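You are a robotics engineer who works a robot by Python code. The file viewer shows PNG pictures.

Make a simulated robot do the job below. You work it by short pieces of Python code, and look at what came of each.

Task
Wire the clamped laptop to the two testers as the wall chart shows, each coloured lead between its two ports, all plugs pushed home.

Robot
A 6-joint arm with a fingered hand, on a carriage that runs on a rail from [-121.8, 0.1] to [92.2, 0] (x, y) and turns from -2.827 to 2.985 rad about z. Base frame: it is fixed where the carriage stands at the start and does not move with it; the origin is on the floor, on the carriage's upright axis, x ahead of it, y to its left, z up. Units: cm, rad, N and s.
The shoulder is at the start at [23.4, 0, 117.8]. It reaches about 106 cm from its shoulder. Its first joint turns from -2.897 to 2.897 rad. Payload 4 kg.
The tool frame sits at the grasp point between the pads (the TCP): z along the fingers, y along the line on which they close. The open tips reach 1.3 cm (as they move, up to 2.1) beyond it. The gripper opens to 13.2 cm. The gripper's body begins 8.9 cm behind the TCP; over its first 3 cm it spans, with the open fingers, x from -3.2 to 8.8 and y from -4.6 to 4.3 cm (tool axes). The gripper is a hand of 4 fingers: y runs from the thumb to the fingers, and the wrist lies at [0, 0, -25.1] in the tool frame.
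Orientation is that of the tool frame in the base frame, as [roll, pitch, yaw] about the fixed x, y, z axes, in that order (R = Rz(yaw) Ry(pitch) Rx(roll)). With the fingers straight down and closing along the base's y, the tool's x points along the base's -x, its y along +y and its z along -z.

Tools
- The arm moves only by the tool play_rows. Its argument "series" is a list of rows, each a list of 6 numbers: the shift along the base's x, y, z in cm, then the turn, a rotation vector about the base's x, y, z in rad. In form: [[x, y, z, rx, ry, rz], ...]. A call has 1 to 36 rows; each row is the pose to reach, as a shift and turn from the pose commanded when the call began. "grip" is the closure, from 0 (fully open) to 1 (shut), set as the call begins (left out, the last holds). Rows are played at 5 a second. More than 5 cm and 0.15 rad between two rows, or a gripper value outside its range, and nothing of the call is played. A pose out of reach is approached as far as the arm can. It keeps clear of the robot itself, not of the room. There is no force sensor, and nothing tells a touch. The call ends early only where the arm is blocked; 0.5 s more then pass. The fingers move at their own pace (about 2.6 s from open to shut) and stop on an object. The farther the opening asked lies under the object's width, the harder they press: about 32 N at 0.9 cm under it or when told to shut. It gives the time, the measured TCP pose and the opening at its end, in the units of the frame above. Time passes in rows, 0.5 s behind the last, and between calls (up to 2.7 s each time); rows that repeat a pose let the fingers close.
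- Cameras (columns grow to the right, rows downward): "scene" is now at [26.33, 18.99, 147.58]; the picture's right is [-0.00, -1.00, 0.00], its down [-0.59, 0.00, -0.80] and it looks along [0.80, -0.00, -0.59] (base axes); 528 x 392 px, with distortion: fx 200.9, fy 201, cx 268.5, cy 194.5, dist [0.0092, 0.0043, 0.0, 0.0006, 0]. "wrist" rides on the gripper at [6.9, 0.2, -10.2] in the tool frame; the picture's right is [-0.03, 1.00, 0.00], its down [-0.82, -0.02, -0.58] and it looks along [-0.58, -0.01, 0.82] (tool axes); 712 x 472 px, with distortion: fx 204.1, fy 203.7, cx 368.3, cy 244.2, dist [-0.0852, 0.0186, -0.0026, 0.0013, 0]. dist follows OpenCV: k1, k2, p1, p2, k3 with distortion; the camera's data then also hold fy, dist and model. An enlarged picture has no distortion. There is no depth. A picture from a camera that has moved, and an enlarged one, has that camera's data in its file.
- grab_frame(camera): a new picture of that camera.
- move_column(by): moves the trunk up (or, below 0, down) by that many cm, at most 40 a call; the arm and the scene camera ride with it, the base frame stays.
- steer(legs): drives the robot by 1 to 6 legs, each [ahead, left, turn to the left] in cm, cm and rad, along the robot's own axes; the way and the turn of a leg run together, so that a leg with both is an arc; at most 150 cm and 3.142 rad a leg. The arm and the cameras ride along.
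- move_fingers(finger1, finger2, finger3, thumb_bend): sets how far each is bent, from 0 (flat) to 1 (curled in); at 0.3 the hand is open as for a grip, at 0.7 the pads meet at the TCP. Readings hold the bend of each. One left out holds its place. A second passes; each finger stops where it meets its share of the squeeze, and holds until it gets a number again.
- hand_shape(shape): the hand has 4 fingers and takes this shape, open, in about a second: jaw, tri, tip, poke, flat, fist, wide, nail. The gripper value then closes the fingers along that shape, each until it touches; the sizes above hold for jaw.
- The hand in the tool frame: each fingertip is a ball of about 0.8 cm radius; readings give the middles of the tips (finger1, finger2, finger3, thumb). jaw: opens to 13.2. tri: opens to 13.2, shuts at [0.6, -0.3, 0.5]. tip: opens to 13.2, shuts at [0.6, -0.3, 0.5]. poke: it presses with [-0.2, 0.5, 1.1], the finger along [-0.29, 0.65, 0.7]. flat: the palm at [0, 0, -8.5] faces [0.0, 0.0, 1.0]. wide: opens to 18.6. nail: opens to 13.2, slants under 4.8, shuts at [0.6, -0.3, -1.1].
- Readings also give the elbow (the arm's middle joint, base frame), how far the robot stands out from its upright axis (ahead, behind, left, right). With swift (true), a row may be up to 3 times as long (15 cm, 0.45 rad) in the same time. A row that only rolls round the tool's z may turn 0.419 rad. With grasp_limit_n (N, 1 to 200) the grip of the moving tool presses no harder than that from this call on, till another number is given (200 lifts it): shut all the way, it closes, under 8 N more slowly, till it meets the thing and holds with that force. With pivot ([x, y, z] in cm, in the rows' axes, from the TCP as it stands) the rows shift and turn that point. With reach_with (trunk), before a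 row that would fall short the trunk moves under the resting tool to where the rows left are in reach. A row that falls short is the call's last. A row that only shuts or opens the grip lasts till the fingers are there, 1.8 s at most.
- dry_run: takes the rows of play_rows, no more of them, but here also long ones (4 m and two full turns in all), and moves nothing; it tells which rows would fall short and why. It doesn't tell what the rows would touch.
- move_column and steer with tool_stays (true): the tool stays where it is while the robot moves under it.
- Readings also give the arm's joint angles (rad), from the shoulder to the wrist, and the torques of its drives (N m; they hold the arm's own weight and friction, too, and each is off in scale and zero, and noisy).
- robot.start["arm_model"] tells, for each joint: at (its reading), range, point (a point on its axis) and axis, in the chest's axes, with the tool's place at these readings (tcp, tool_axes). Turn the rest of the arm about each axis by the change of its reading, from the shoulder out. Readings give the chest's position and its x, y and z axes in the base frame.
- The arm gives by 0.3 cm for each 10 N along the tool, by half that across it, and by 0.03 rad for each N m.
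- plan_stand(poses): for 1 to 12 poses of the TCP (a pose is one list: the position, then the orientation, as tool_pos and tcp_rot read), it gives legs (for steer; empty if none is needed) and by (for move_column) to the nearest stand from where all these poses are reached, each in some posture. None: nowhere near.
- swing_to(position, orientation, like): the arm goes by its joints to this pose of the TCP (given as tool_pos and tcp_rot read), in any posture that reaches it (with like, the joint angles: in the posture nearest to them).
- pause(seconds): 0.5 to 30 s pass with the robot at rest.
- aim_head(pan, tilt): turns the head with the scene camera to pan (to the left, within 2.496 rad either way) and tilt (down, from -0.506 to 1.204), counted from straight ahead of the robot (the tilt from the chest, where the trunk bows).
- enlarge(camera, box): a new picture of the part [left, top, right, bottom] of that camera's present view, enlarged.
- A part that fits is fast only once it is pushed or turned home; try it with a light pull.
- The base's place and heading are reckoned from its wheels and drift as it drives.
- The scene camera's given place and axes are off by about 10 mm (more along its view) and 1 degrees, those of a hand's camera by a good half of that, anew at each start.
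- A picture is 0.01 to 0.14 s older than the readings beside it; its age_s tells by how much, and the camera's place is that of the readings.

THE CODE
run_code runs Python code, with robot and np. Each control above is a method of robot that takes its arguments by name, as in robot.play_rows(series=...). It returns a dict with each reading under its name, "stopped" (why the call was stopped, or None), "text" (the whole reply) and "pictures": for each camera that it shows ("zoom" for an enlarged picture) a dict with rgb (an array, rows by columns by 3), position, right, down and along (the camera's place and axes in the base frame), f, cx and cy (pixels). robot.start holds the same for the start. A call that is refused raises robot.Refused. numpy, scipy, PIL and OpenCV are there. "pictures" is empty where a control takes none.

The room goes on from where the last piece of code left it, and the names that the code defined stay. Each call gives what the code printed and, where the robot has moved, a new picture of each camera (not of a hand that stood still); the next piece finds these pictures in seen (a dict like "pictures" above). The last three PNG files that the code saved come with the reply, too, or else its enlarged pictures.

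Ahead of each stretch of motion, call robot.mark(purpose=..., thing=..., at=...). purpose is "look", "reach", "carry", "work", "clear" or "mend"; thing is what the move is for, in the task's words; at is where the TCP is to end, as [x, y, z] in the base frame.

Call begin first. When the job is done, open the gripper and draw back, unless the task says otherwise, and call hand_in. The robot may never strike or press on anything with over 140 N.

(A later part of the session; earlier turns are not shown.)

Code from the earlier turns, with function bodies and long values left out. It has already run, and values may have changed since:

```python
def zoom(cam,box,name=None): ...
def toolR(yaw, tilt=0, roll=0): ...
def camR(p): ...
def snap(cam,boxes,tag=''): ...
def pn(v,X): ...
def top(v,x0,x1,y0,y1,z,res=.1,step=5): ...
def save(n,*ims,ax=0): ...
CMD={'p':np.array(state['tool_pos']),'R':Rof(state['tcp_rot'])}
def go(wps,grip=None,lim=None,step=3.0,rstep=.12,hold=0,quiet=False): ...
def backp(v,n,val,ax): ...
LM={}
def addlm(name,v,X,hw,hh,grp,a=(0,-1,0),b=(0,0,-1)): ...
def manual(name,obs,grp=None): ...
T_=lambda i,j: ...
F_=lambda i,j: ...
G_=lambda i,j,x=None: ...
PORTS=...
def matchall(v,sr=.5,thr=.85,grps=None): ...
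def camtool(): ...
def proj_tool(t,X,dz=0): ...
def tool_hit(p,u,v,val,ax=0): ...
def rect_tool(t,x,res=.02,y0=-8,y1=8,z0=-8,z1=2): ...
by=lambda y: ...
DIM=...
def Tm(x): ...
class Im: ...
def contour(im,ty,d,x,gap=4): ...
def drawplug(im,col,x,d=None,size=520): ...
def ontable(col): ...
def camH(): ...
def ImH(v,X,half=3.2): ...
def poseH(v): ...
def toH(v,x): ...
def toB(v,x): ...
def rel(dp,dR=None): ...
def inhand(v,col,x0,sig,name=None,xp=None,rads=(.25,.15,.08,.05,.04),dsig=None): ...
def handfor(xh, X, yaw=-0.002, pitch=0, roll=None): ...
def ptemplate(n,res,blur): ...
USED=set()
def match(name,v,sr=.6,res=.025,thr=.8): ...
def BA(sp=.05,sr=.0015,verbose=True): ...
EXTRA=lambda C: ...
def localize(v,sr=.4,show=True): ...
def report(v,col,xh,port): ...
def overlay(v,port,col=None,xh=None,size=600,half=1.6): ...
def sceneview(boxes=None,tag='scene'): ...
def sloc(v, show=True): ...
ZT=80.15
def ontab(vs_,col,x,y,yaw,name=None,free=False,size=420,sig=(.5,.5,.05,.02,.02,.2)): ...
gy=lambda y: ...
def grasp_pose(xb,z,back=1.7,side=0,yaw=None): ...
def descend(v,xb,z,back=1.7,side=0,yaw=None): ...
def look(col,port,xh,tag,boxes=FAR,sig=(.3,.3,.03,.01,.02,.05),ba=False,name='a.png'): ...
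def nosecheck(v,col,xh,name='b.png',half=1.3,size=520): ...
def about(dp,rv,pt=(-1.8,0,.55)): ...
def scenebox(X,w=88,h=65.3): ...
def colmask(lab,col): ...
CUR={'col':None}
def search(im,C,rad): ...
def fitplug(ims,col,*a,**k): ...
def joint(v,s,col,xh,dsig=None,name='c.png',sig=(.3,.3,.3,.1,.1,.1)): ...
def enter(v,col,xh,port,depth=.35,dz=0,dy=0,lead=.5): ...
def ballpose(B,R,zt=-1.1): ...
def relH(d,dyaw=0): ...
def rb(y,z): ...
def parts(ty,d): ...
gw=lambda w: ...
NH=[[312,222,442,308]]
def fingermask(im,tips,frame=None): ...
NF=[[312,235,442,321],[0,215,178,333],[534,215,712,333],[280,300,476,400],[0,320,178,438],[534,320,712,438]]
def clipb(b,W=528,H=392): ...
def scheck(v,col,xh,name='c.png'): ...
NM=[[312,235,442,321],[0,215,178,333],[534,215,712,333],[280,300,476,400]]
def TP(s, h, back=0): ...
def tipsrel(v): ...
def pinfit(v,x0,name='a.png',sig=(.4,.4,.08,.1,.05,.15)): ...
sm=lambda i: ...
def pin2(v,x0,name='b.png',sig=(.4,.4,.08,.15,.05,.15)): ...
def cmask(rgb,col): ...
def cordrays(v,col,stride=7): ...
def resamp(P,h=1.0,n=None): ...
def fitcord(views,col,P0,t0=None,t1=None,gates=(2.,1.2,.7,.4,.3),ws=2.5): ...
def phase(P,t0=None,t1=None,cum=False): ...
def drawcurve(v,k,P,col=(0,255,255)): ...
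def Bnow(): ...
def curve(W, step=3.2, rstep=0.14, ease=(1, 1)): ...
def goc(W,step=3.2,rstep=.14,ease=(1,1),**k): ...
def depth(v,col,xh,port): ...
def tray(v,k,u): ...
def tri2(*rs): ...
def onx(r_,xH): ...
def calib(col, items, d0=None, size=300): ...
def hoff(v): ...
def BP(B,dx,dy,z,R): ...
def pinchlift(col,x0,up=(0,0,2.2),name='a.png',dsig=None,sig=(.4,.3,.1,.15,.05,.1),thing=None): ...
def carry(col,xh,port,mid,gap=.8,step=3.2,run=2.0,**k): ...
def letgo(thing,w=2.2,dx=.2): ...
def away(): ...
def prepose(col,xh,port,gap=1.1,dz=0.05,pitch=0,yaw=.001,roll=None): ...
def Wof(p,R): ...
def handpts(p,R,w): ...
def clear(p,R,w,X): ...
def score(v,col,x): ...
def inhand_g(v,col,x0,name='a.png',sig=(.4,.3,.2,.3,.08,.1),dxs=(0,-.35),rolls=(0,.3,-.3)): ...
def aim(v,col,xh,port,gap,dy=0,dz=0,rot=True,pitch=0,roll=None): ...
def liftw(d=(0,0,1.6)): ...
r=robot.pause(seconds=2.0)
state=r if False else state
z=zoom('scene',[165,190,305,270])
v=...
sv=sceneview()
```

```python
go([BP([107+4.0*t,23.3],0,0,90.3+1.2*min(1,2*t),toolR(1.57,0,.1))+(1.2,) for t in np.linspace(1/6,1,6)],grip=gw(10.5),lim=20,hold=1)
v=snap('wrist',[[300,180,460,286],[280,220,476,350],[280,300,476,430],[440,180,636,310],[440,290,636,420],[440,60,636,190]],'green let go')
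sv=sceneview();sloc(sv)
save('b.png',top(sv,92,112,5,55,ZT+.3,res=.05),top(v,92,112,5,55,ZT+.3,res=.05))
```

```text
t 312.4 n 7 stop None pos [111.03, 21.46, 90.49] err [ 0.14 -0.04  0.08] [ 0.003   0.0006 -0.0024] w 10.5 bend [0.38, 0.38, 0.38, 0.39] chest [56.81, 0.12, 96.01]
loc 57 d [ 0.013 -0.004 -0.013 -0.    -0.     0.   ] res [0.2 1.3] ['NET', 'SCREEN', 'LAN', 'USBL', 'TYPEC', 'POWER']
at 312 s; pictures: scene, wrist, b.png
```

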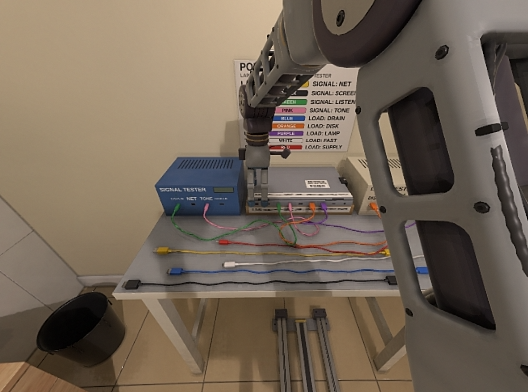

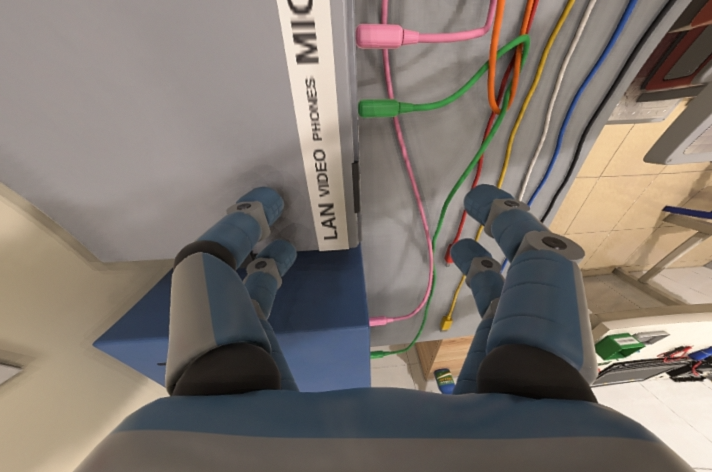

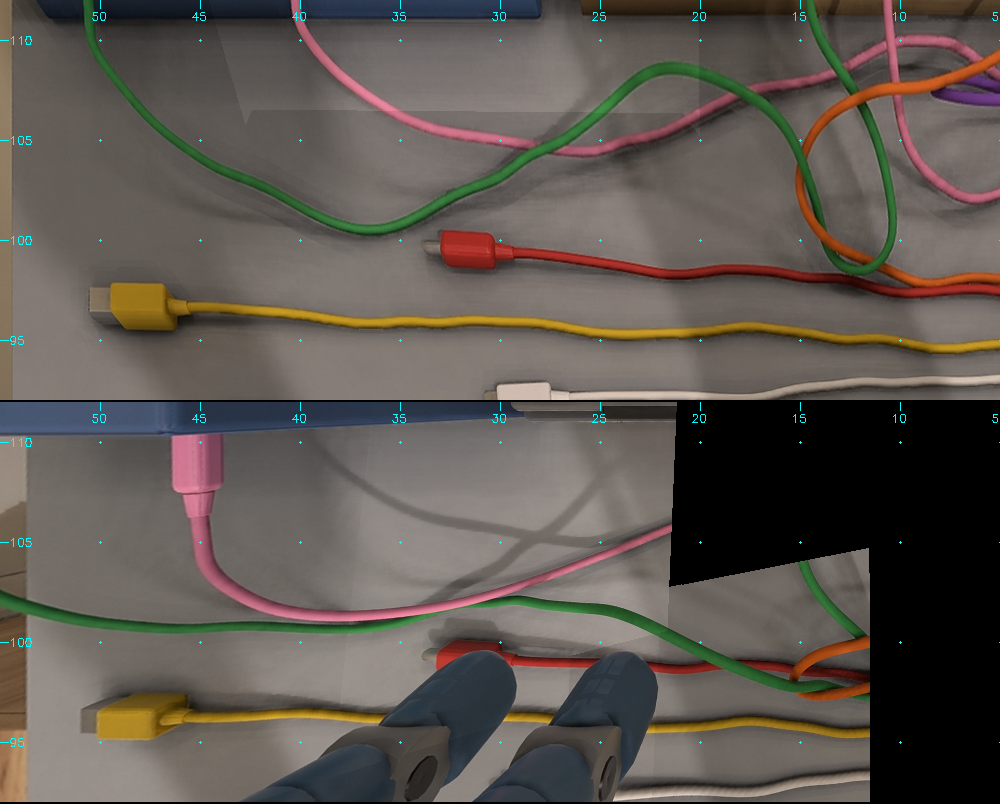

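```python
CUR['col']='red'
robot.mark(purpose='reach',thing='red lead, free plug',at=[99.5,29.1,79.8])
goc([Wof(CMD['p'],CMD['R']),[105,25,91.3,1.55,0,.05],[100,29.5,88,1.52,0,0],[99.4,30.9,83.9,1.5,0,0]],step=2.8,grip=gw(1.55))
v=snap('wrist',[[320,195,450,281],[290,130,468,248],[0,150,178,268],[0,268,178,386],[280,300,476,430]],'red L hover');localize(v)
xr=ontab([v,sv],'red',99.55,31.6,1.5,name='a.png');o=hoff(v);print(o,state['width'])
save('b.png',top(v,95,106,22,38,ZT+.5,res=.025,step=1))
```

```text
t 314.7 n 9 stop None pos [99.32, 29.13, 82.85] err [0.05 0.03 0.05] [-0.     -0.0006  0.0056] w 1.62 bend [0.71, 0.71, 0.71, 0.55] chest [56.81, 0.12, 96.01]
loc 1 d [-0.009 -0.021 -0.002  0.    -0.     0.   ] res [0. 0.] []
red front [99.436 32.846 80.677  0.004 -0.008  1.501] sd [0.   0.01 0.01 0.01 0.   0.  ] 
[-0.0131824  -0.08308547  0.        ] 1.62
at 315 s; pictures: scene, wrist, a.png, b.png
```

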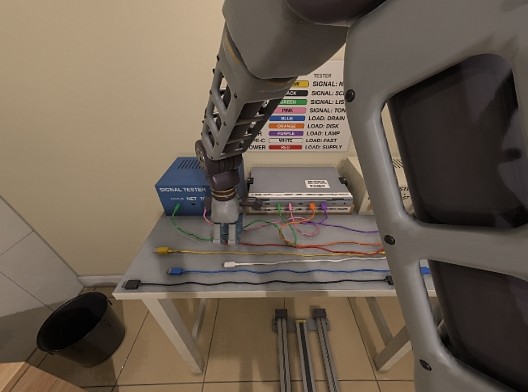

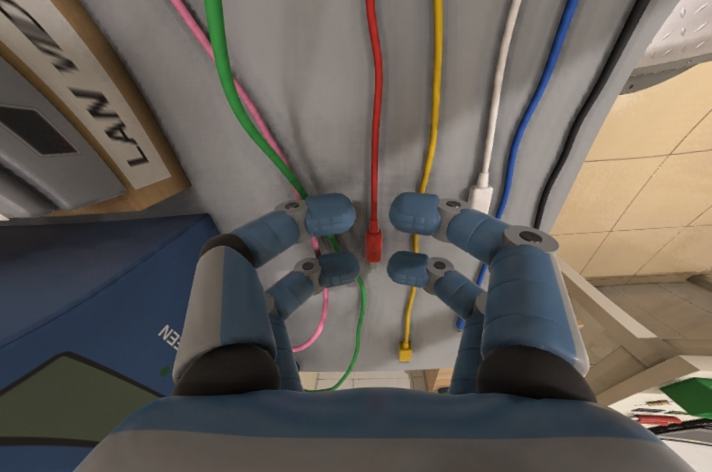

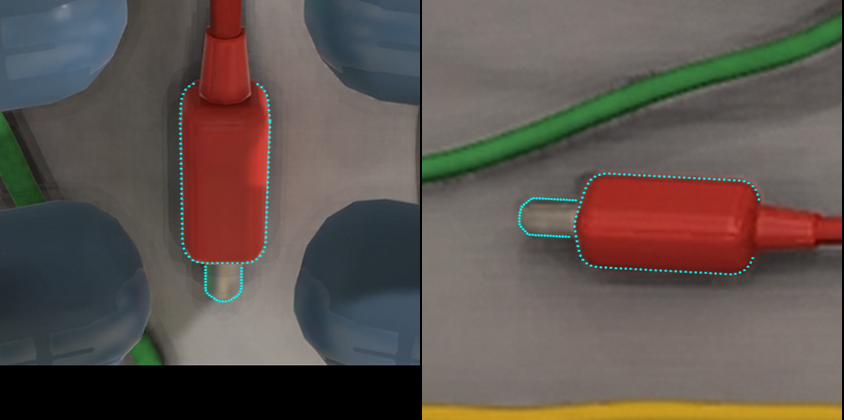

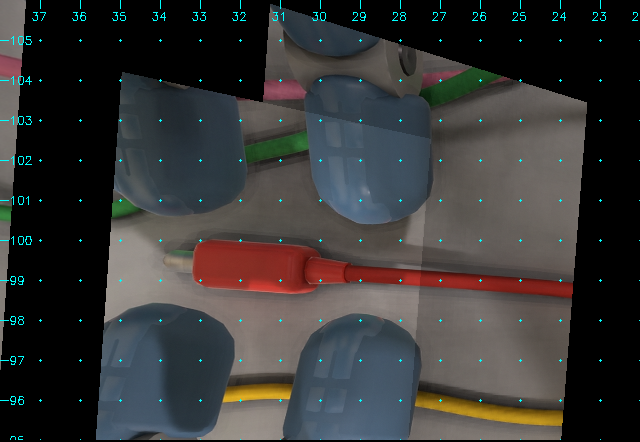

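```python
B=xr[:2]-1.95*np.array([np.cos(xr[5]),np.sin(xr[5])]);R_=toolR(xr[5],0,0)
go([BP(B+o[:2],0,0,82.2,R_)+(1.8,),BP(B+o[:2],0,0,80.87,R_)+(.9,)])
go([rel([0,0,0])],grip=1.0,lim=18,hold=3)
v=snap('wrist',NH,'red L held');xh=inhand_g(v,'red',[3.8,0,.75,0,0,0])
```

```text
t 315.7 n 3 stop None pos [99.11, 29.16, 79.74] err [-0.05  0.14 -0.03] [-0.     -0.0006  0.005 ] w 1.46 bend [0.71, 0.71, 0.71, 0.55] chest [56.81, 0.12, 96.01]
t 317.3 n 4 stop None pos [99.12, 29.16, 79.75] err [-0.04  0.14 -0.02] [-0.     -0.0006  0.005 ] w 0.08 bend [0.75, 0.74, 0.73, 0.62] chest [56.81, 0.12, 96.01]
red in hand [ 3.718 -0.048  0.992 -0.013 -0.063  0.003] sd [0.049 0.003 0.041 0.021 0.008 0.004] scores [0.59, 0.53, 0.52, 0.28, 0.26, 0.21]
at 317 s; pictures: scene, wrist, a.png
```

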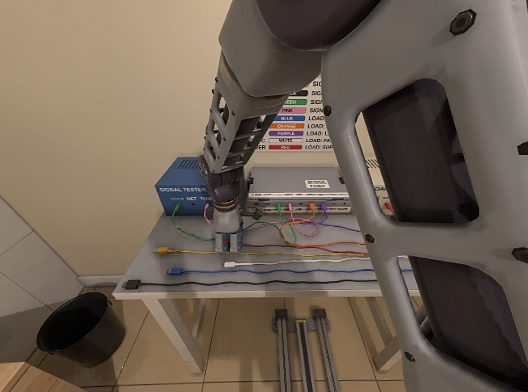

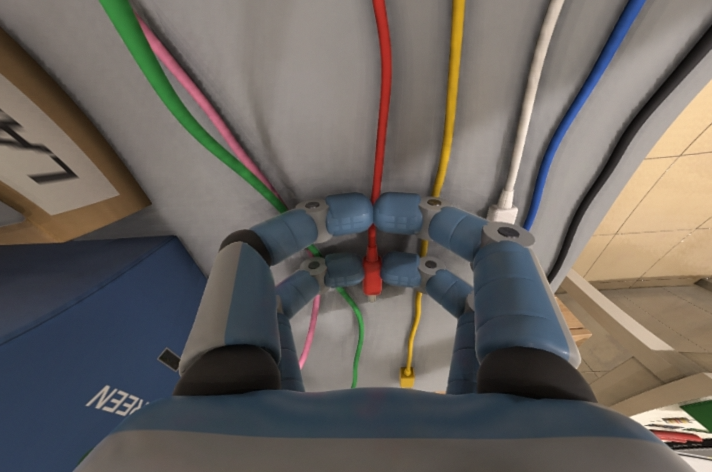

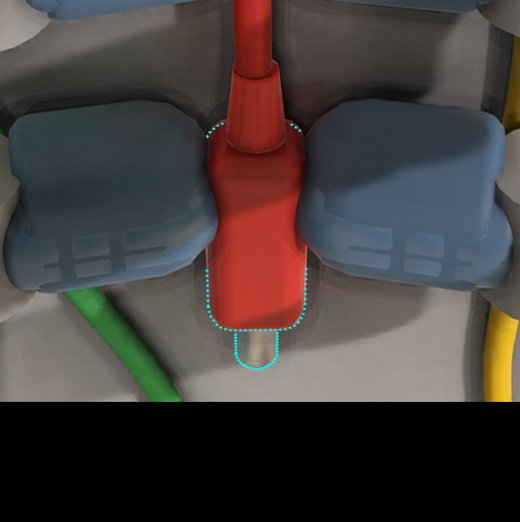

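```python
we=Wof(*prepose('red',xh,'POWER',gap=.8,dz=0.0,roll=0));print(np.round(we,2))
robot.mark(purpose='carry',thing='red lead plug to POWER',at=prepose('red',xh,'POWER',gap=.8,dz=0,roll=0)[0].tolist())
lift,w1=liftw()
go(lift+curve([w1,[99.9,33.5,85.7,1.45,0,0],[101.5,33,89.5,1.1,0,0],[104,25,91,.5,0,0],[105,12,91,.05,0,0],[105,0,89.5,-.05,we[4]/2,0],[we[0]-2.2,we[1]+.3,we[2]+.5,*we[3:]],we],step=3.6,ease=(0,1)),rstep=.149)
v,x=look('red','POWER',xh,'pre',boxes=NF)
```

```text
[107.71  -6.4   85.45  -0.    -0.06   0.01]
t 322.3 n 21 stop None pos [105.89, -6.39, 84.63] err [ 0.05 -0.    0.16] [-0.0008  0.0006 -0.0015] w 0.06 bend [0.75, 0.74, 0.73, 0.62] chest [56.81, 0.12, 96.01]
loc 24 d [ 0.058  0.081 -0.001  0.    -0.001  0.001] res [0.8 3.1] ['TYPEC', 'POWER', 'FAST']
red in hand [ 3.725 -0.048  0.985 -0.014 -0.062 -0.003] sd [0.028 0.004 0.024 0.009 0.007 0.004] tip [ 4.633 -0.051  1.041] 
tip-port [-0.685 -0.002  0.156] front-port [-1.595  0.006  0.156] rpy [-0.002 -0.    -0.008]
hand-cmd [0.11 0.02 0.16]
at 323 s; pictures: scene, wrist, a.png
```

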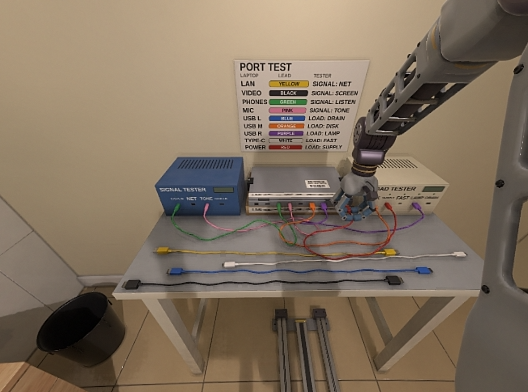

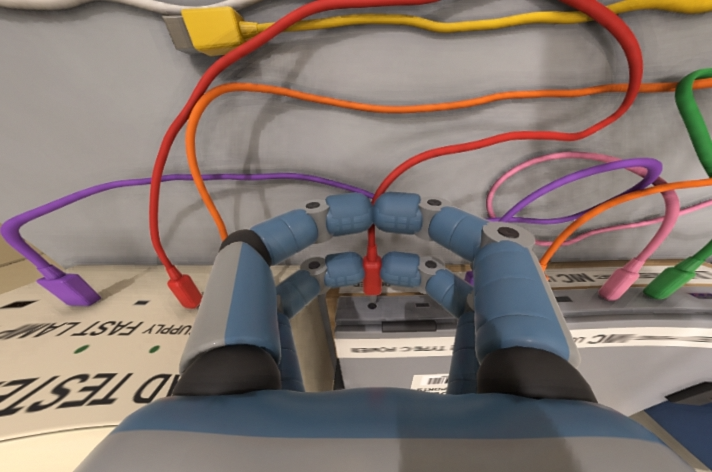

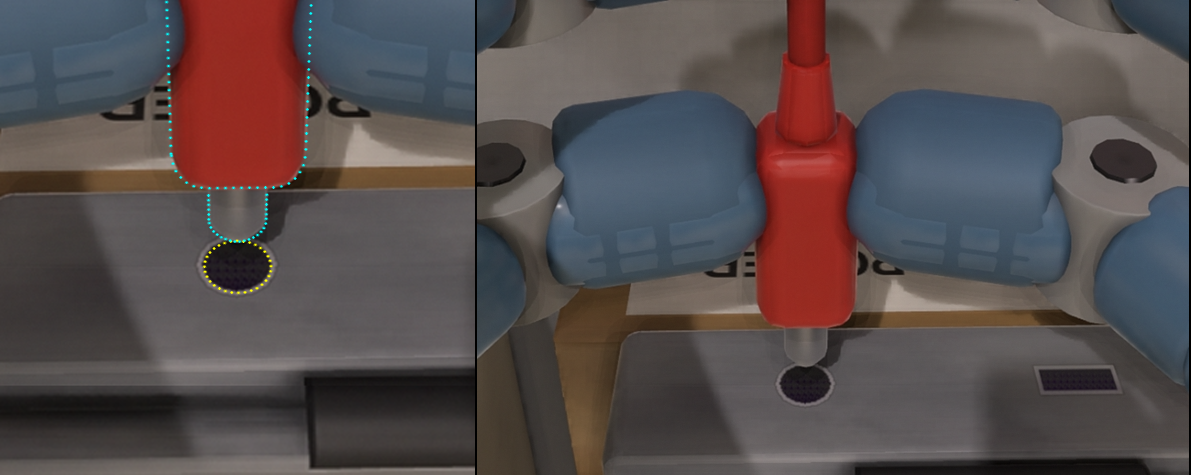

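```python
xh=x
robot.mark(purpose='work',thing='red lead plug into POWER',at=(CMD['p']+[1.7,0,-.15]).tolist())
w=aim(v,'red',xh,'POWER',.13,dz=-.05,pitch=-.02); print(w[0]-CMD['p'])
go([w+(.4,)])
v,x=look('red','POWER',xh,'mouth',boxes=NM)
```

```text
[ 0.56995497 -0.03983432 -0.29825776]
t 323.5 n 2 stop None pos [106.36, -6.48, 84.15] err [-0.05 -0.05 -0.02] [-0.0017  0.0013  0.0009] w 0.05 bend [0.75, 0.74, 0.73, 0.62] chest [56.81, 0.12, 96.01]
loc 10 d [-0.121  0.089 -0.013 -0.001 -0.     0.001] res [0.3 0.8] ['USBL', 'TYPEC', 'FAST']
red in hand [ 3.718 -0.031  0.976 -0.013 -0.054  0.005] sd [0.028 0.003 0.024 0.009 0.007 0.004] tip [ 4.626 -0.026  1.025] 
tip-port [-0.188  0.079 -0.15 ] front-port [-1.098  0.068 -0.161] rpy [-0.001 -0.013  0.012]
hand-cmd [0.06 0.06 0.07]
at 323 s; pictures: scene, wrist, a.png
```

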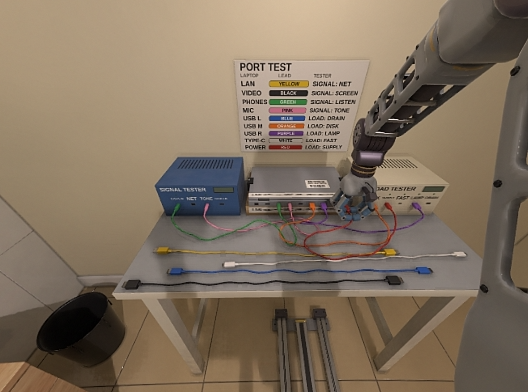

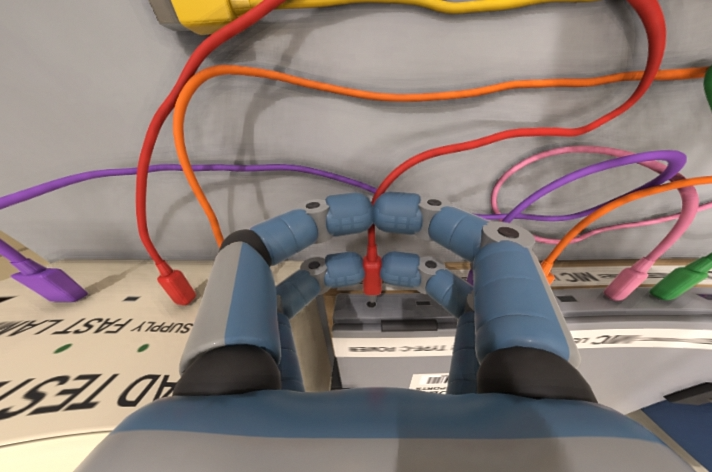

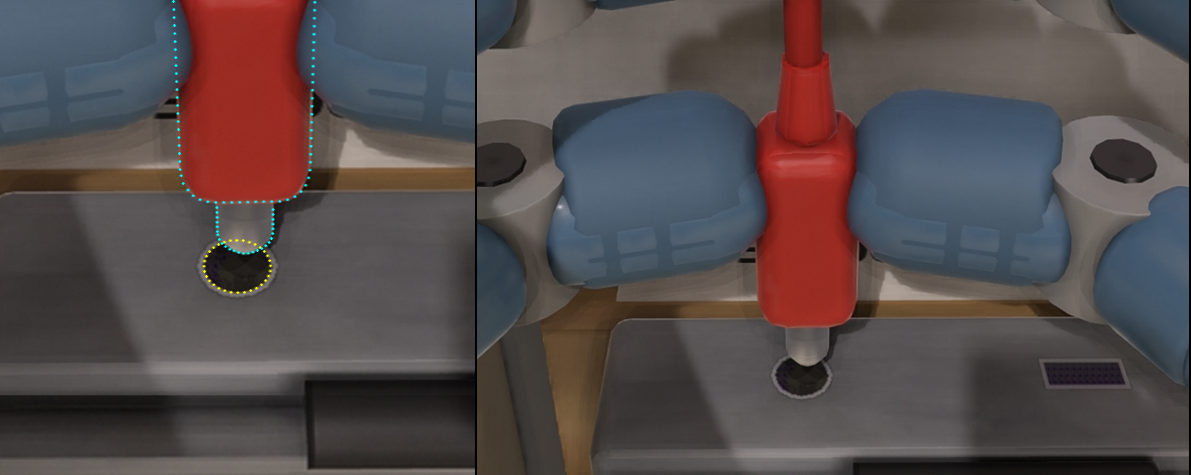

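```python
xh=x
CUR['nonose']=True
go([rel([.12,-.08,.12])+(.3,),rel([.4,-.08,.12])+(.3,),rel([.8,-.08,.12])+(.45,)])
v,x=look('red','POWER',xh,'in',boxes=NM);print(depth(v,'red',xh,'POWER'))
```

```text
t 324.4 n 3 stop None pos [107.01, -6.47, 84.27] err [-0.2   0.04 -0.02] [-0.0037  0.0022  0.0029] w 0.05 bend [0.75, 0.74, 0.73, 0.62] chest [56.84, 0.15, 95.96]
loc 12 d [-0.13  -0.037 -0.027  0.    -0.001  0.002] res [0.4 0.9] ['USBL', 'FAST']
red in hand [ 3.712 -0.009  0.981 -0.014 -0.052  0.019] sd [0.033 0.008 0.026 0.01  0.019 0.011] tip [4.621 0.008 1.028] 
tip-port [ 0.401  0.012 -0.045] front-port [-0.508 -0.013 -0.054] rpy [-0.001 -0.01   0.027]
hand-cmd [-0.15  0.03  0.05]
-0.569
at 325 s; pictures: scene, wrist, a.png
```

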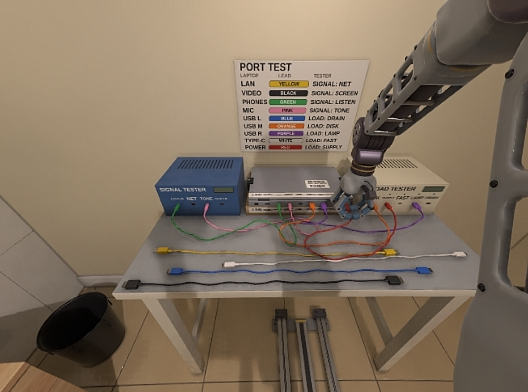

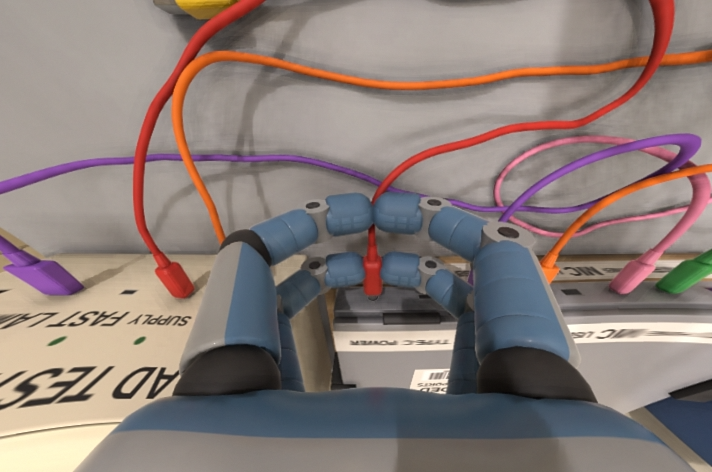

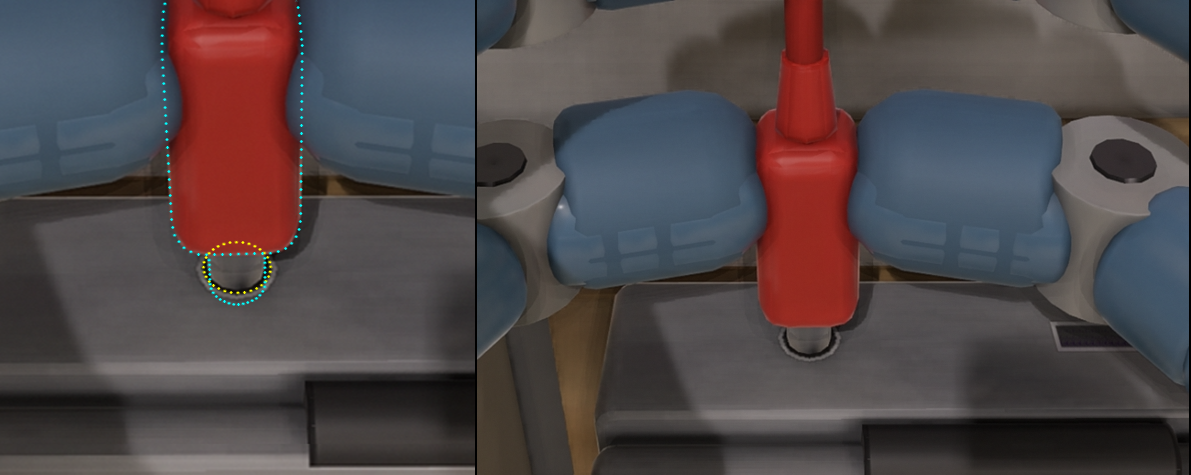

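```python
go([rel([.6,0,.02])+(.35,),rel([1.12,0,.03])+(.35,)],grip=1.0,lim=32,hold=1)
v,x=look('red','POWER',xh,'push',boxes=NM);print(depth(v,'red',xh,'POWER'),depth(v,'red',x,'POWER'))
```

```text
t 325.7 n 5 stop None pos [107.6, -6.49, 84.21] err [-0.73  0.02 -0.11] [-0.0017  0.0033  0.0009] w 0.0 bend [0.75, 0.74, 0.74, 0.84] chest [56.8, 0.15, 95.98]
loc 12 d [-0.039  0.054  0.017 -0.001 -0.    -0.001] res [0.4 0.9] ['USBL', 'FAST']
red in hand [ 3.706  0.002  0.989 -0.014 -0.056 -0.016] sd [0.034 0.01  0.026 0.01  0.017 0.013] tip [ 4.614 -0.012  1.04 ] 
tip-port [ 1.013 -0.022 -0.107] front-port [ 0.103 -0.014 -0.117] rpy [-0.002 -0.011 -0.008]
hand-cmd [-0.65  0.02 -0.04]
-0.03 -0.026
at 326 s; pictures: scene, wrist, a.png
```

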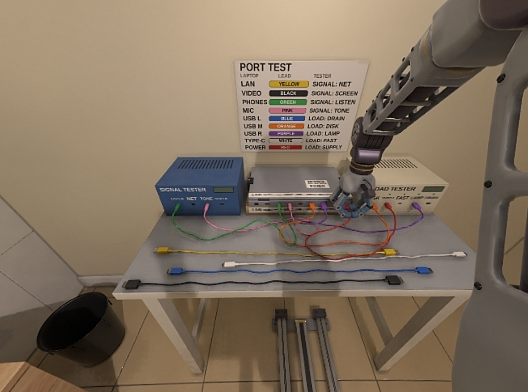

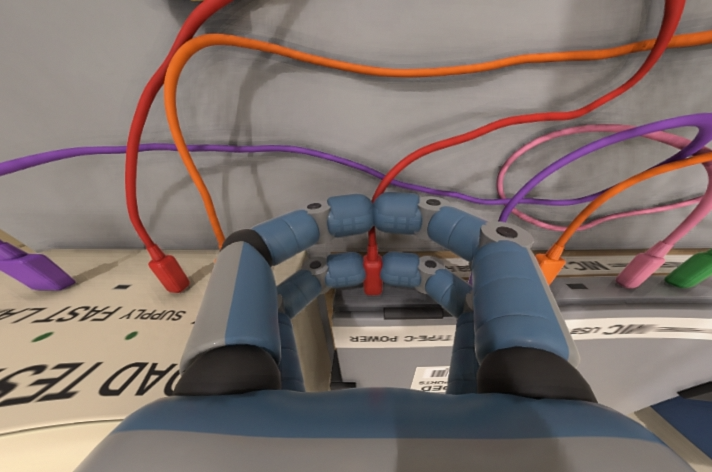

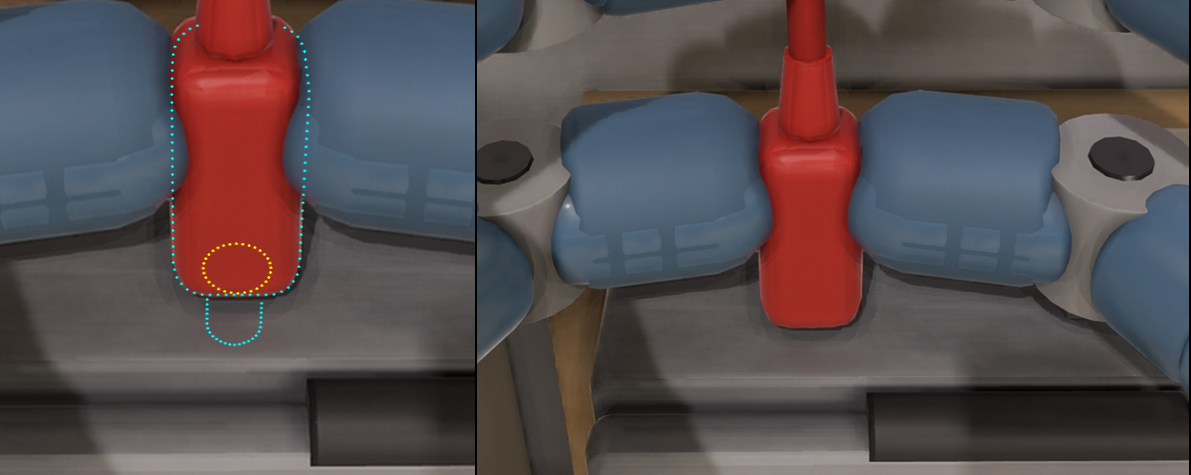

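```python
xh=x
go([rel([-.95,0,0])+(.5,)])
v,x=look('red','POWER',xh,'pull',boxes=NM);print(depth(v,'red',x,'POWER'))
sv=sceneview();sloc(sv)
save('b.png',top(sv,84,112,-40,58,ZT+.3,res=.07))
```

```text
t 326.6 n 2 stop None pos [107.57, -6.39, 84.25] err [ 0.19  0.12 -0.07] [-0.0017 -0.0037  0.0009] w 0.0 bend [0.75, 0.74, 0.74, 0.84] chest [56.88, 0.15, 95.96]
loc 12 d [-0.037  0.037 -0.001 -0.    -0.001 -0.002] res [0.3 0.7] ['USBL', 'FAST']
red in hand [ 3.731  0.008  0.999 -0.013 -0.062  0.012] sd [0.033 0.007 0.023 0.009 0.015 0.008] tip [4.639 0.019 1.055] 
tip-port [ 0.962  0.016 -0.03 ] front-port [ 0.053 -0.002 -0.051] rpy [-0.001 -0.023  0.02 ]
hand-cmd [ 0.23  0.03 -0.  ]
-0.003
loc 77 d [ 0.018 -0.014 -0.009 -0.    -0.     0.   ] res [0.2 0.5] ['NET', 'SCREEN', 'LAN', 'VIDEO', 'USBL', 'FAST', 'DRAIN']
at 327 s; pictures: scene, wrist, a.png, b.png
```

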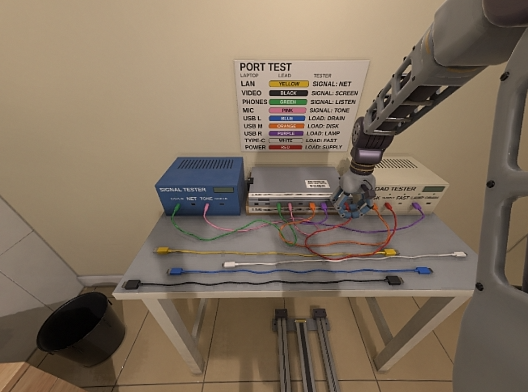

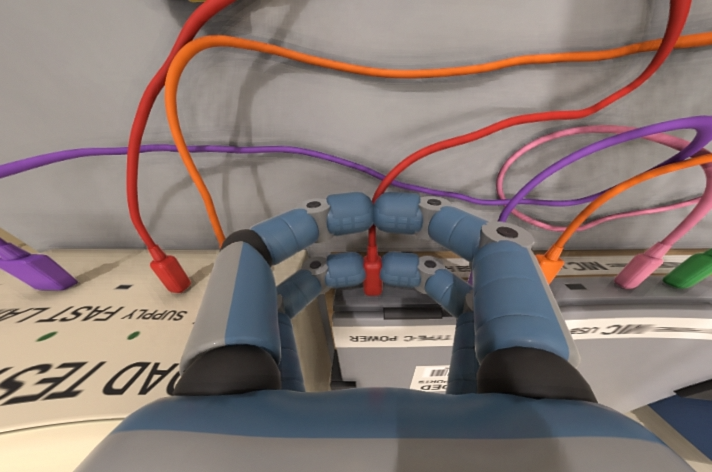

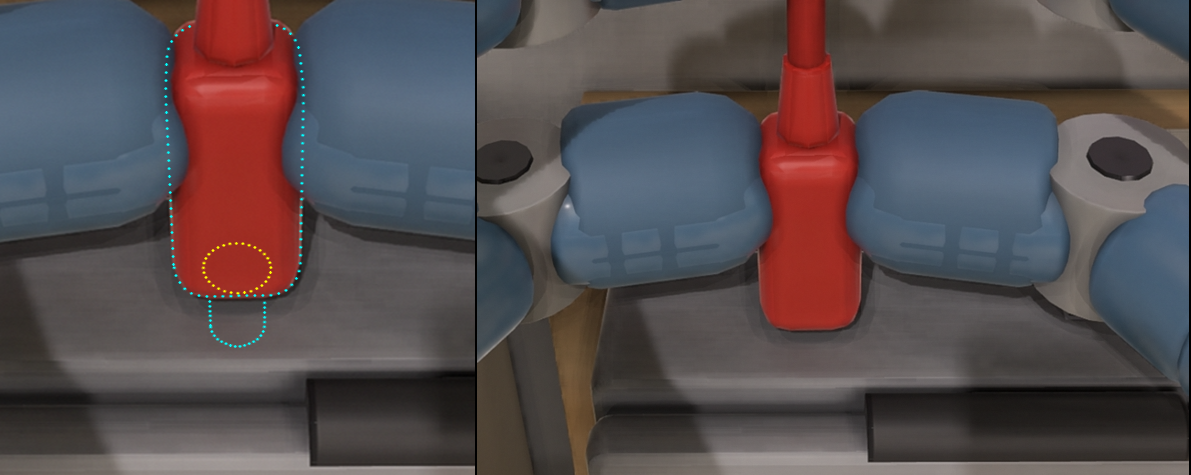

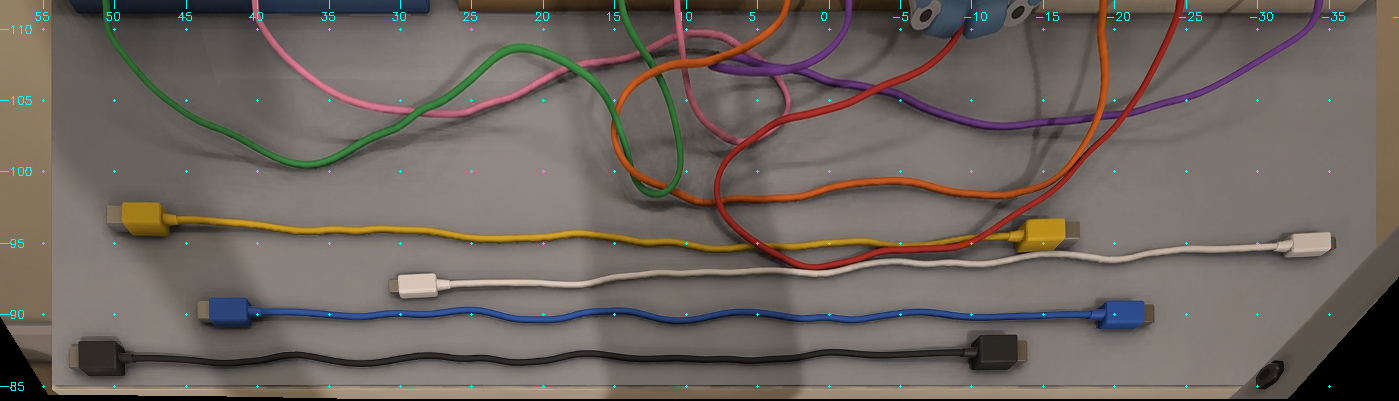

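```python
USED.add('POWER');CUR['nonose']=False;CUR['col']='black'
xk=ontab([sv],'black',86.8,50.8,1.58,name=None)
letgo('red lead plug in POWER',1.65)
B=xk[:2]-1.95*np.array([np.cos(xk[5]),np.sin(xk[5])])
robot.mark(purpose='reach',thing='black lead, left plug',at=[B[0],B[1]-1.8,79.9])
goc(away()+[[105.5,-2,90.3,.2,0,0],[98,18,91,.85,0,0],[89,42,89,1.45,0,0],[B[0],B[1],83.9,xk[5],0,0]],step=4.4,grip=gw(2.35))
v=snap('wrist',[[320,195,450,281],[290,130,468,248],[0,150,178,268],[0,268,178,386],[150,300,346,430]],'black L hover');localize(v)
xk=ontab([v,sv],'black',86.8,50.8,1.58,name='a.png',free=True);o=hoff(v);print(o,state['width'])
save('b.png',v['tiles'][0]['rgb'])
```

```text
black front [86.772 52.034 80.699 -0.011 -0.007  1.579] sd [0.03 0.03 0.05 0.01 0.01 0.01] 
t 327.8 n 3 stop None pos [107.63, -6.66, 84.14] err [ 0.05 -0.15 -0.18] [-0.0017  0.0003  0.0019] w 1.7 bend [0.7, 0.7, 0.7, 0.54] chest [56.86, 0.15, 95.96]
t 331.9 n 17 stop None pos [86.86, 48.28, 82.96] err [ 0.06 -0.    0.16] [-0.      0.0004 -0.0015] w 2.15 bend [0.68, 0.68, 0.68, 0.52] chest [56.86, 0.15, 95.96]
no marks
black front [86.762 52.031 80.7   -0.009  0.008  1.576] sd [0.   0.01 0.01 0.01 0.01 0.  ] [2.615 1.931 1.09  0.154 0.916 1.396 0.442]
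[0.15967572 0.0399222  0.        ] 2.15
at 332 s; pictures: scene, wrist, a.png, b.png
```

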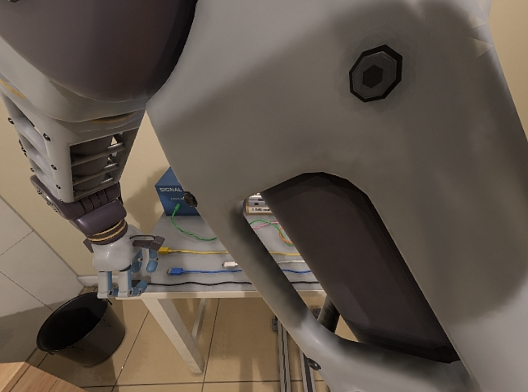

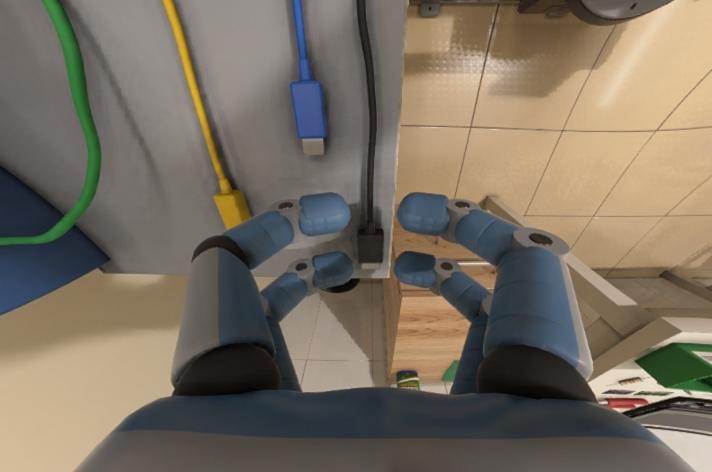

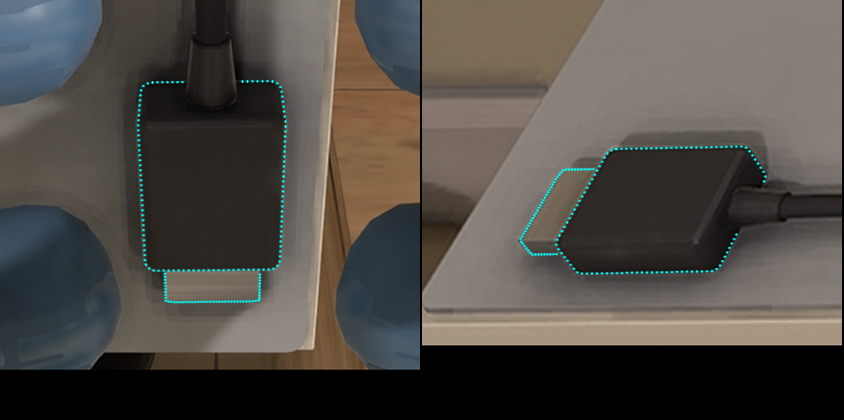

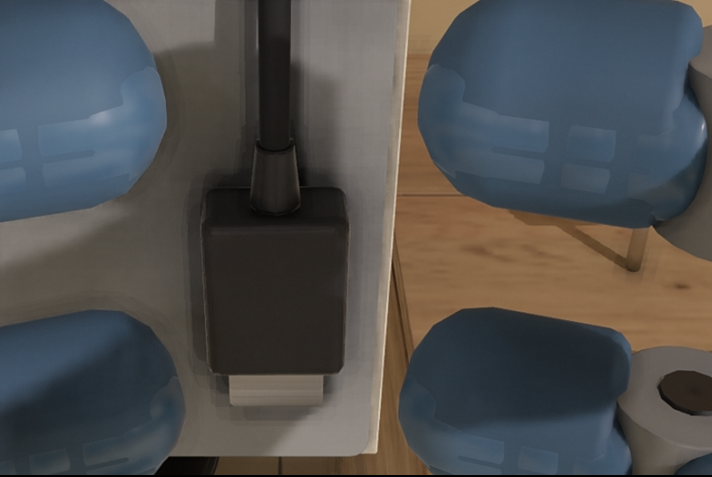

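```python
DIM['hdmi']=np.array([2.61,1.94,1.08,.15,.92,1.4,.445]) if isinstance(DIM['hdmi'],np.ndarray) else [2.61,1.94,1.08,.15,.92,1.4,.445]
xk=ontab([v],'black',86.77,50.73,1.578)
B=xk[:2]-1.95*np.array([np.cos(xk[5]),np.sin(xk[5])]);R_=toolR(xk[5],0,0)
go([BP(B+o[:2],0,0,82.2,R_)+(1.8,),BP(B+o[:2],0,0,80.95,R_)+(.9,)])
go([rel([0,0,0])],grip=1.0,lim=18,hold=3)
v=snap('wrist',NH,'black L held');xh=inhand_g(v,'black',[3.8,0,.75,0,0,0])
```

```text
black front [86.761 52.046 80.67  -0.004  0.013  1.577] sd [0.   0.02 0.02 0.01 0.01 0.  ] 
t 332.9 n 3 stop None pos [86.91, 48.27, 79.96] err [-0.03 -0.07  0.11] [-0.      0.0016  0.001 ] w 2.15 bend [0.68, 0.68, 0.68, 0.52] chest [56.86, 0.15, 95.96]
t 334.9 n 4 stop None pos [86.92, 48.28, 79.97] err [-0.02 -0.06  0.12] [-0.      0.0016  0.001 ] w 0.49 bend [0.76, 0.72, 0.71, 0.61] chest [56.86, 0.15, 95.96]
black in hand [ 3.635 -0.011  0.905 -0.015 -0.019  0.017] sd [0.019 0.003 0.017 0.006 0.004 0.003] scores [0.7, 0.7, 0.69, 0.64, 0.49, 0.48]
at 335 s; pictures: scene, wrist, a.png
```

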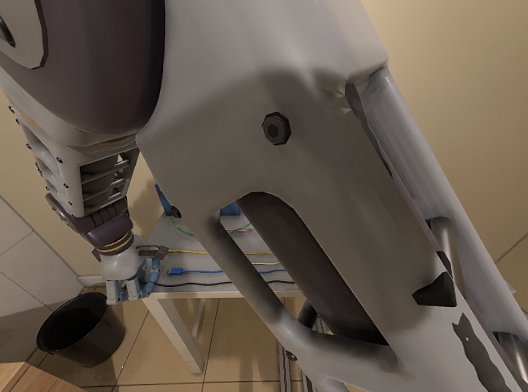

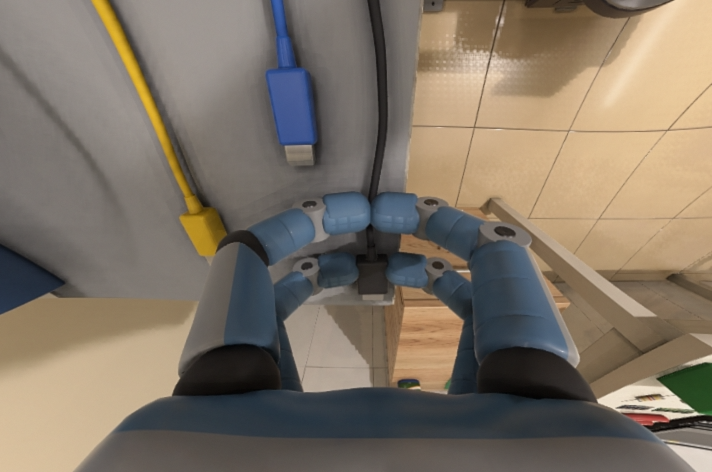

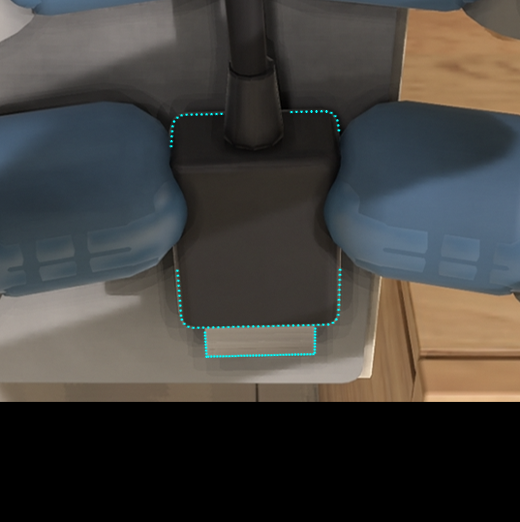

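```python
pp=prepose('black',xh,'SCREEN',gap=.8,dz=0.05,roll=0.03,pitch=.01);we=Wof(*pp);print(np.round(we,2))
robot.mark(purpose='carry',thing='black lead plug to SCREEN',at=pp[0].tolist())
lift,w1=liftw()
go(lift+curve([w1,[88,49.3,87,1.4,0,0],[93,46.5,91,.95,0,0],[100,41,91,.4,0,0],[we[0]-2.6,we[1]+1,we[2]+1.8,.05,*we[4:]],we],step=3.4,ease=(0,1)),rstep=.149)
v,x=look('black','SCREEN',xh,'pre',boxes=NF)
```

```text
[107.79  33.59  85.53  -0.02  -0.03   0.04]
t 338.8 n 16 stop None pos [105.85, 33.66, 84.4] err [-0.11 -0.01 -0.08] [-0.0029 -0.0009 -0.0034] w 0.48 bend [0.76, 0.72, 0.71, 0.61] chest [56.86, 0.15, 95.96]
loc 16 d [ 0.013  0.01  -0.025 -0.001 -0.    -0.   ] res [0.4 0.9] ['USBL']
black in hand [ 3.686 -0.034  0.88  -0.005 -0.045  0.015] sd [0.016 0.003 0.014 0.005 0.004 0.003] tip [ 4.605 -0.02   0.921] 
tip-port [-0.854 -0.058  0.064] front-port [-1.774 -0.054  0.05 ] rpy [ 0.039 -0.015 -0.005]
hand-cmd [-0.1  -0.02  0.02]
at 339 s; pictures: scene, wrist, a.png
```

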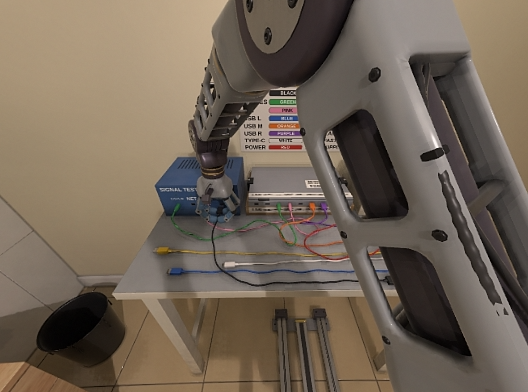

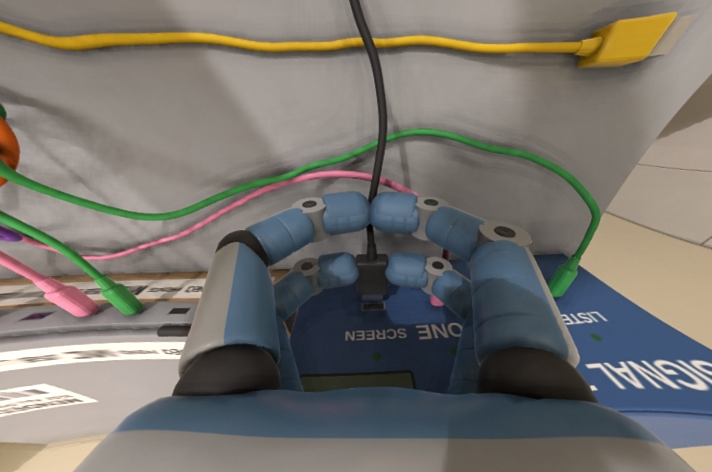

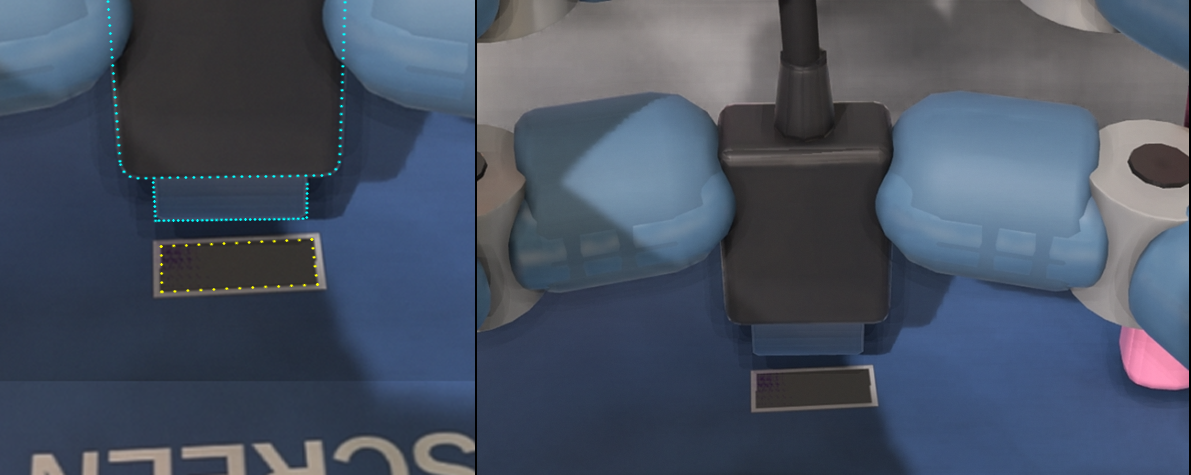

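```python
xh=x
robot.mark(purpose='work',thing='black lead plug into SCREEN',at=(CMD['p']+[1.8,0,-.1]).tolist())
w=aim(v,'black',xh,'SCREEN',.13,dz=-.03,pitch=-.01,roll=.02); print(w[0]-CMD['p'])
go([w+(.45,)])
v,x=look('black','SCREEN',xh,'mouth',boxes=NM)
```

```text
[ 0.71990338  0.01866358 -0.0731096 ]
t 339.6 n 2 stop None pos [106.55, 33.8, 84.35] err [-0.13  0.11 -0.06] [ 0.0029 -0.0056  0.0047] w 0.48 bend [0.76, 0.72, 0.71, 0.61] chest [56.85, 0.14, 95.96]
loc 7 d [-0.04  -0.002 -0.09  -0.001 -0.002  0.   ] res [0.5 1.6] ['USBL']
black in hand [ 3.666 -0.057  0.856  0.003 -0.025  0.018] sd [0.017 0.003 0.015 0.005 0.004 0.003] tip [ 4.586 -0.04   0.879] 
tip-port [-0.098  0.044  0.064] front-port [-1.018  0.036  0.067] rpy [0.033 0.003 0.009]
hand-cmd [-0.05  0.03  0.13]
at 340 s; pictures: scene, wrist, a.png
```

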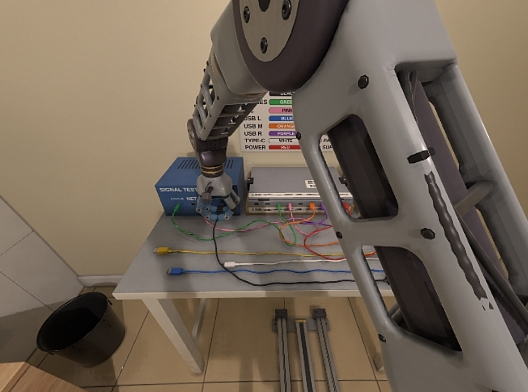

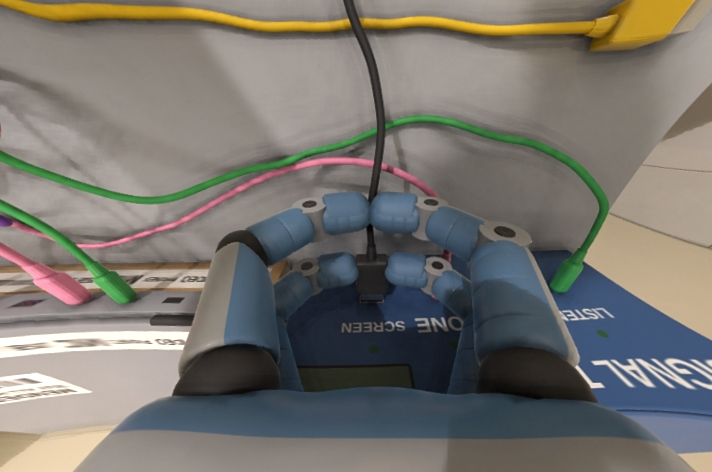

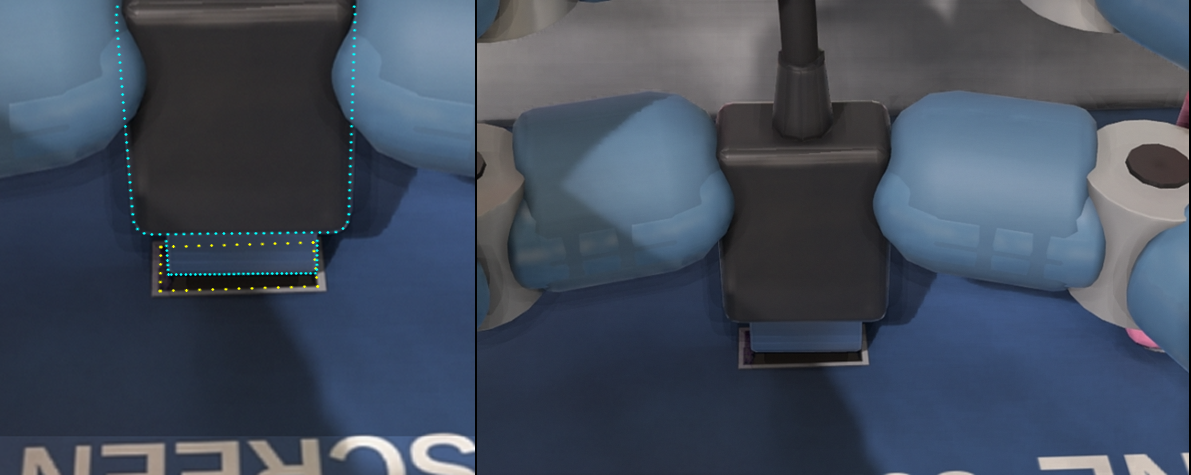

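```python
print({k:(val if k!='obs' else len(val)) for k,val in LM['SCREEN'].items() if k not in('tpl','T','img')}.keys())
P=LM['SCREEN']['X'];print(P, {k:LM['SCREEN'][k] for k in LM['SCREEN'] if np.size(LM['SCREEN'][k])<8 and k!='obs'})
print([ (n,LM[n]['X'].round(3)) for n in PORTS])
xb=toB(v,x);t,R=Tm(xb)
e=t+R@[.92,0,.2225]
for q in (e,P+[0,0,.28],P-[0,0,.28],P): print(q.round(3),pn(v,np.array([q]))[0]*15*108)
print(v['pos'],v['d'])
```

```text
dict_keys(['X', 'ref', 'hw', 'hh', 'grp', 'a', 'b', 'obs'])
[111.33711541  33.56134385  85.21574877] {'X': array([111.33711541,  33.56134385,  85.21574877]), 'ref': -1, 'hw': 1.1, 'hh': 0.6, 'grp': 'sig', 'a': (0, -1, 0), 'b': (0, 0, -1)}
[('LISTEN', array([111.346,  47.379,  85.203])), ('NET', array([111.35 ,  42.776,  85.205])), ('TONE', array([111.333,  38.16 ,  85.213])), ('SCREEN', array([111.337,  33.561,  85.216])), ('LAN', array([111.325,  22.36 ,  85.224])), ('VIDEO', array([111.324,  18.758,  85.223])), ('PHONES', array([111.324,  15.153,  85.221])), ('MIC', array([111.325,  11.551,  85.221])), ('USBL', array([111.321,   7.953,  85.227])), ('USBM', array([111.327,   4.345,  85.219])), ('USBR', array([111.321,   0.747,  85.221])), ('TYPEC', array([111.316,  -2.851,  85.222])), ('POWER', array([111.326,  -6.449,  85.224])), ('DISK', array([111.314, -15.354,  85.225])), ('SUPPLY', array([111.324, -19.953,  85.226])), ('FAST', array([111.313, -24.553,  85.226])), ('LAMP', array([111.315, -29.157,  85.224])), ('DRAIN', array([111.313, -33.758,  85.225]))]
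[111.24   33.598  85.502] [ 30.85941296 455.82051815]
[111.337  33.561  85.496] [ 26.67798311 463.11274065]
[111.337  33.561  84.936] [ 24.48222484 413.50221554]
[111.337  33.561  85.216] [ 25.56193772 437.89703336]
[100.    33.68  94.89] [-0.04017126 -0.00171496 -0.09003417 -0.00053682 -0.00198405  0.00021822]
at 340 s; pictures: none, as the robot has not moved
```

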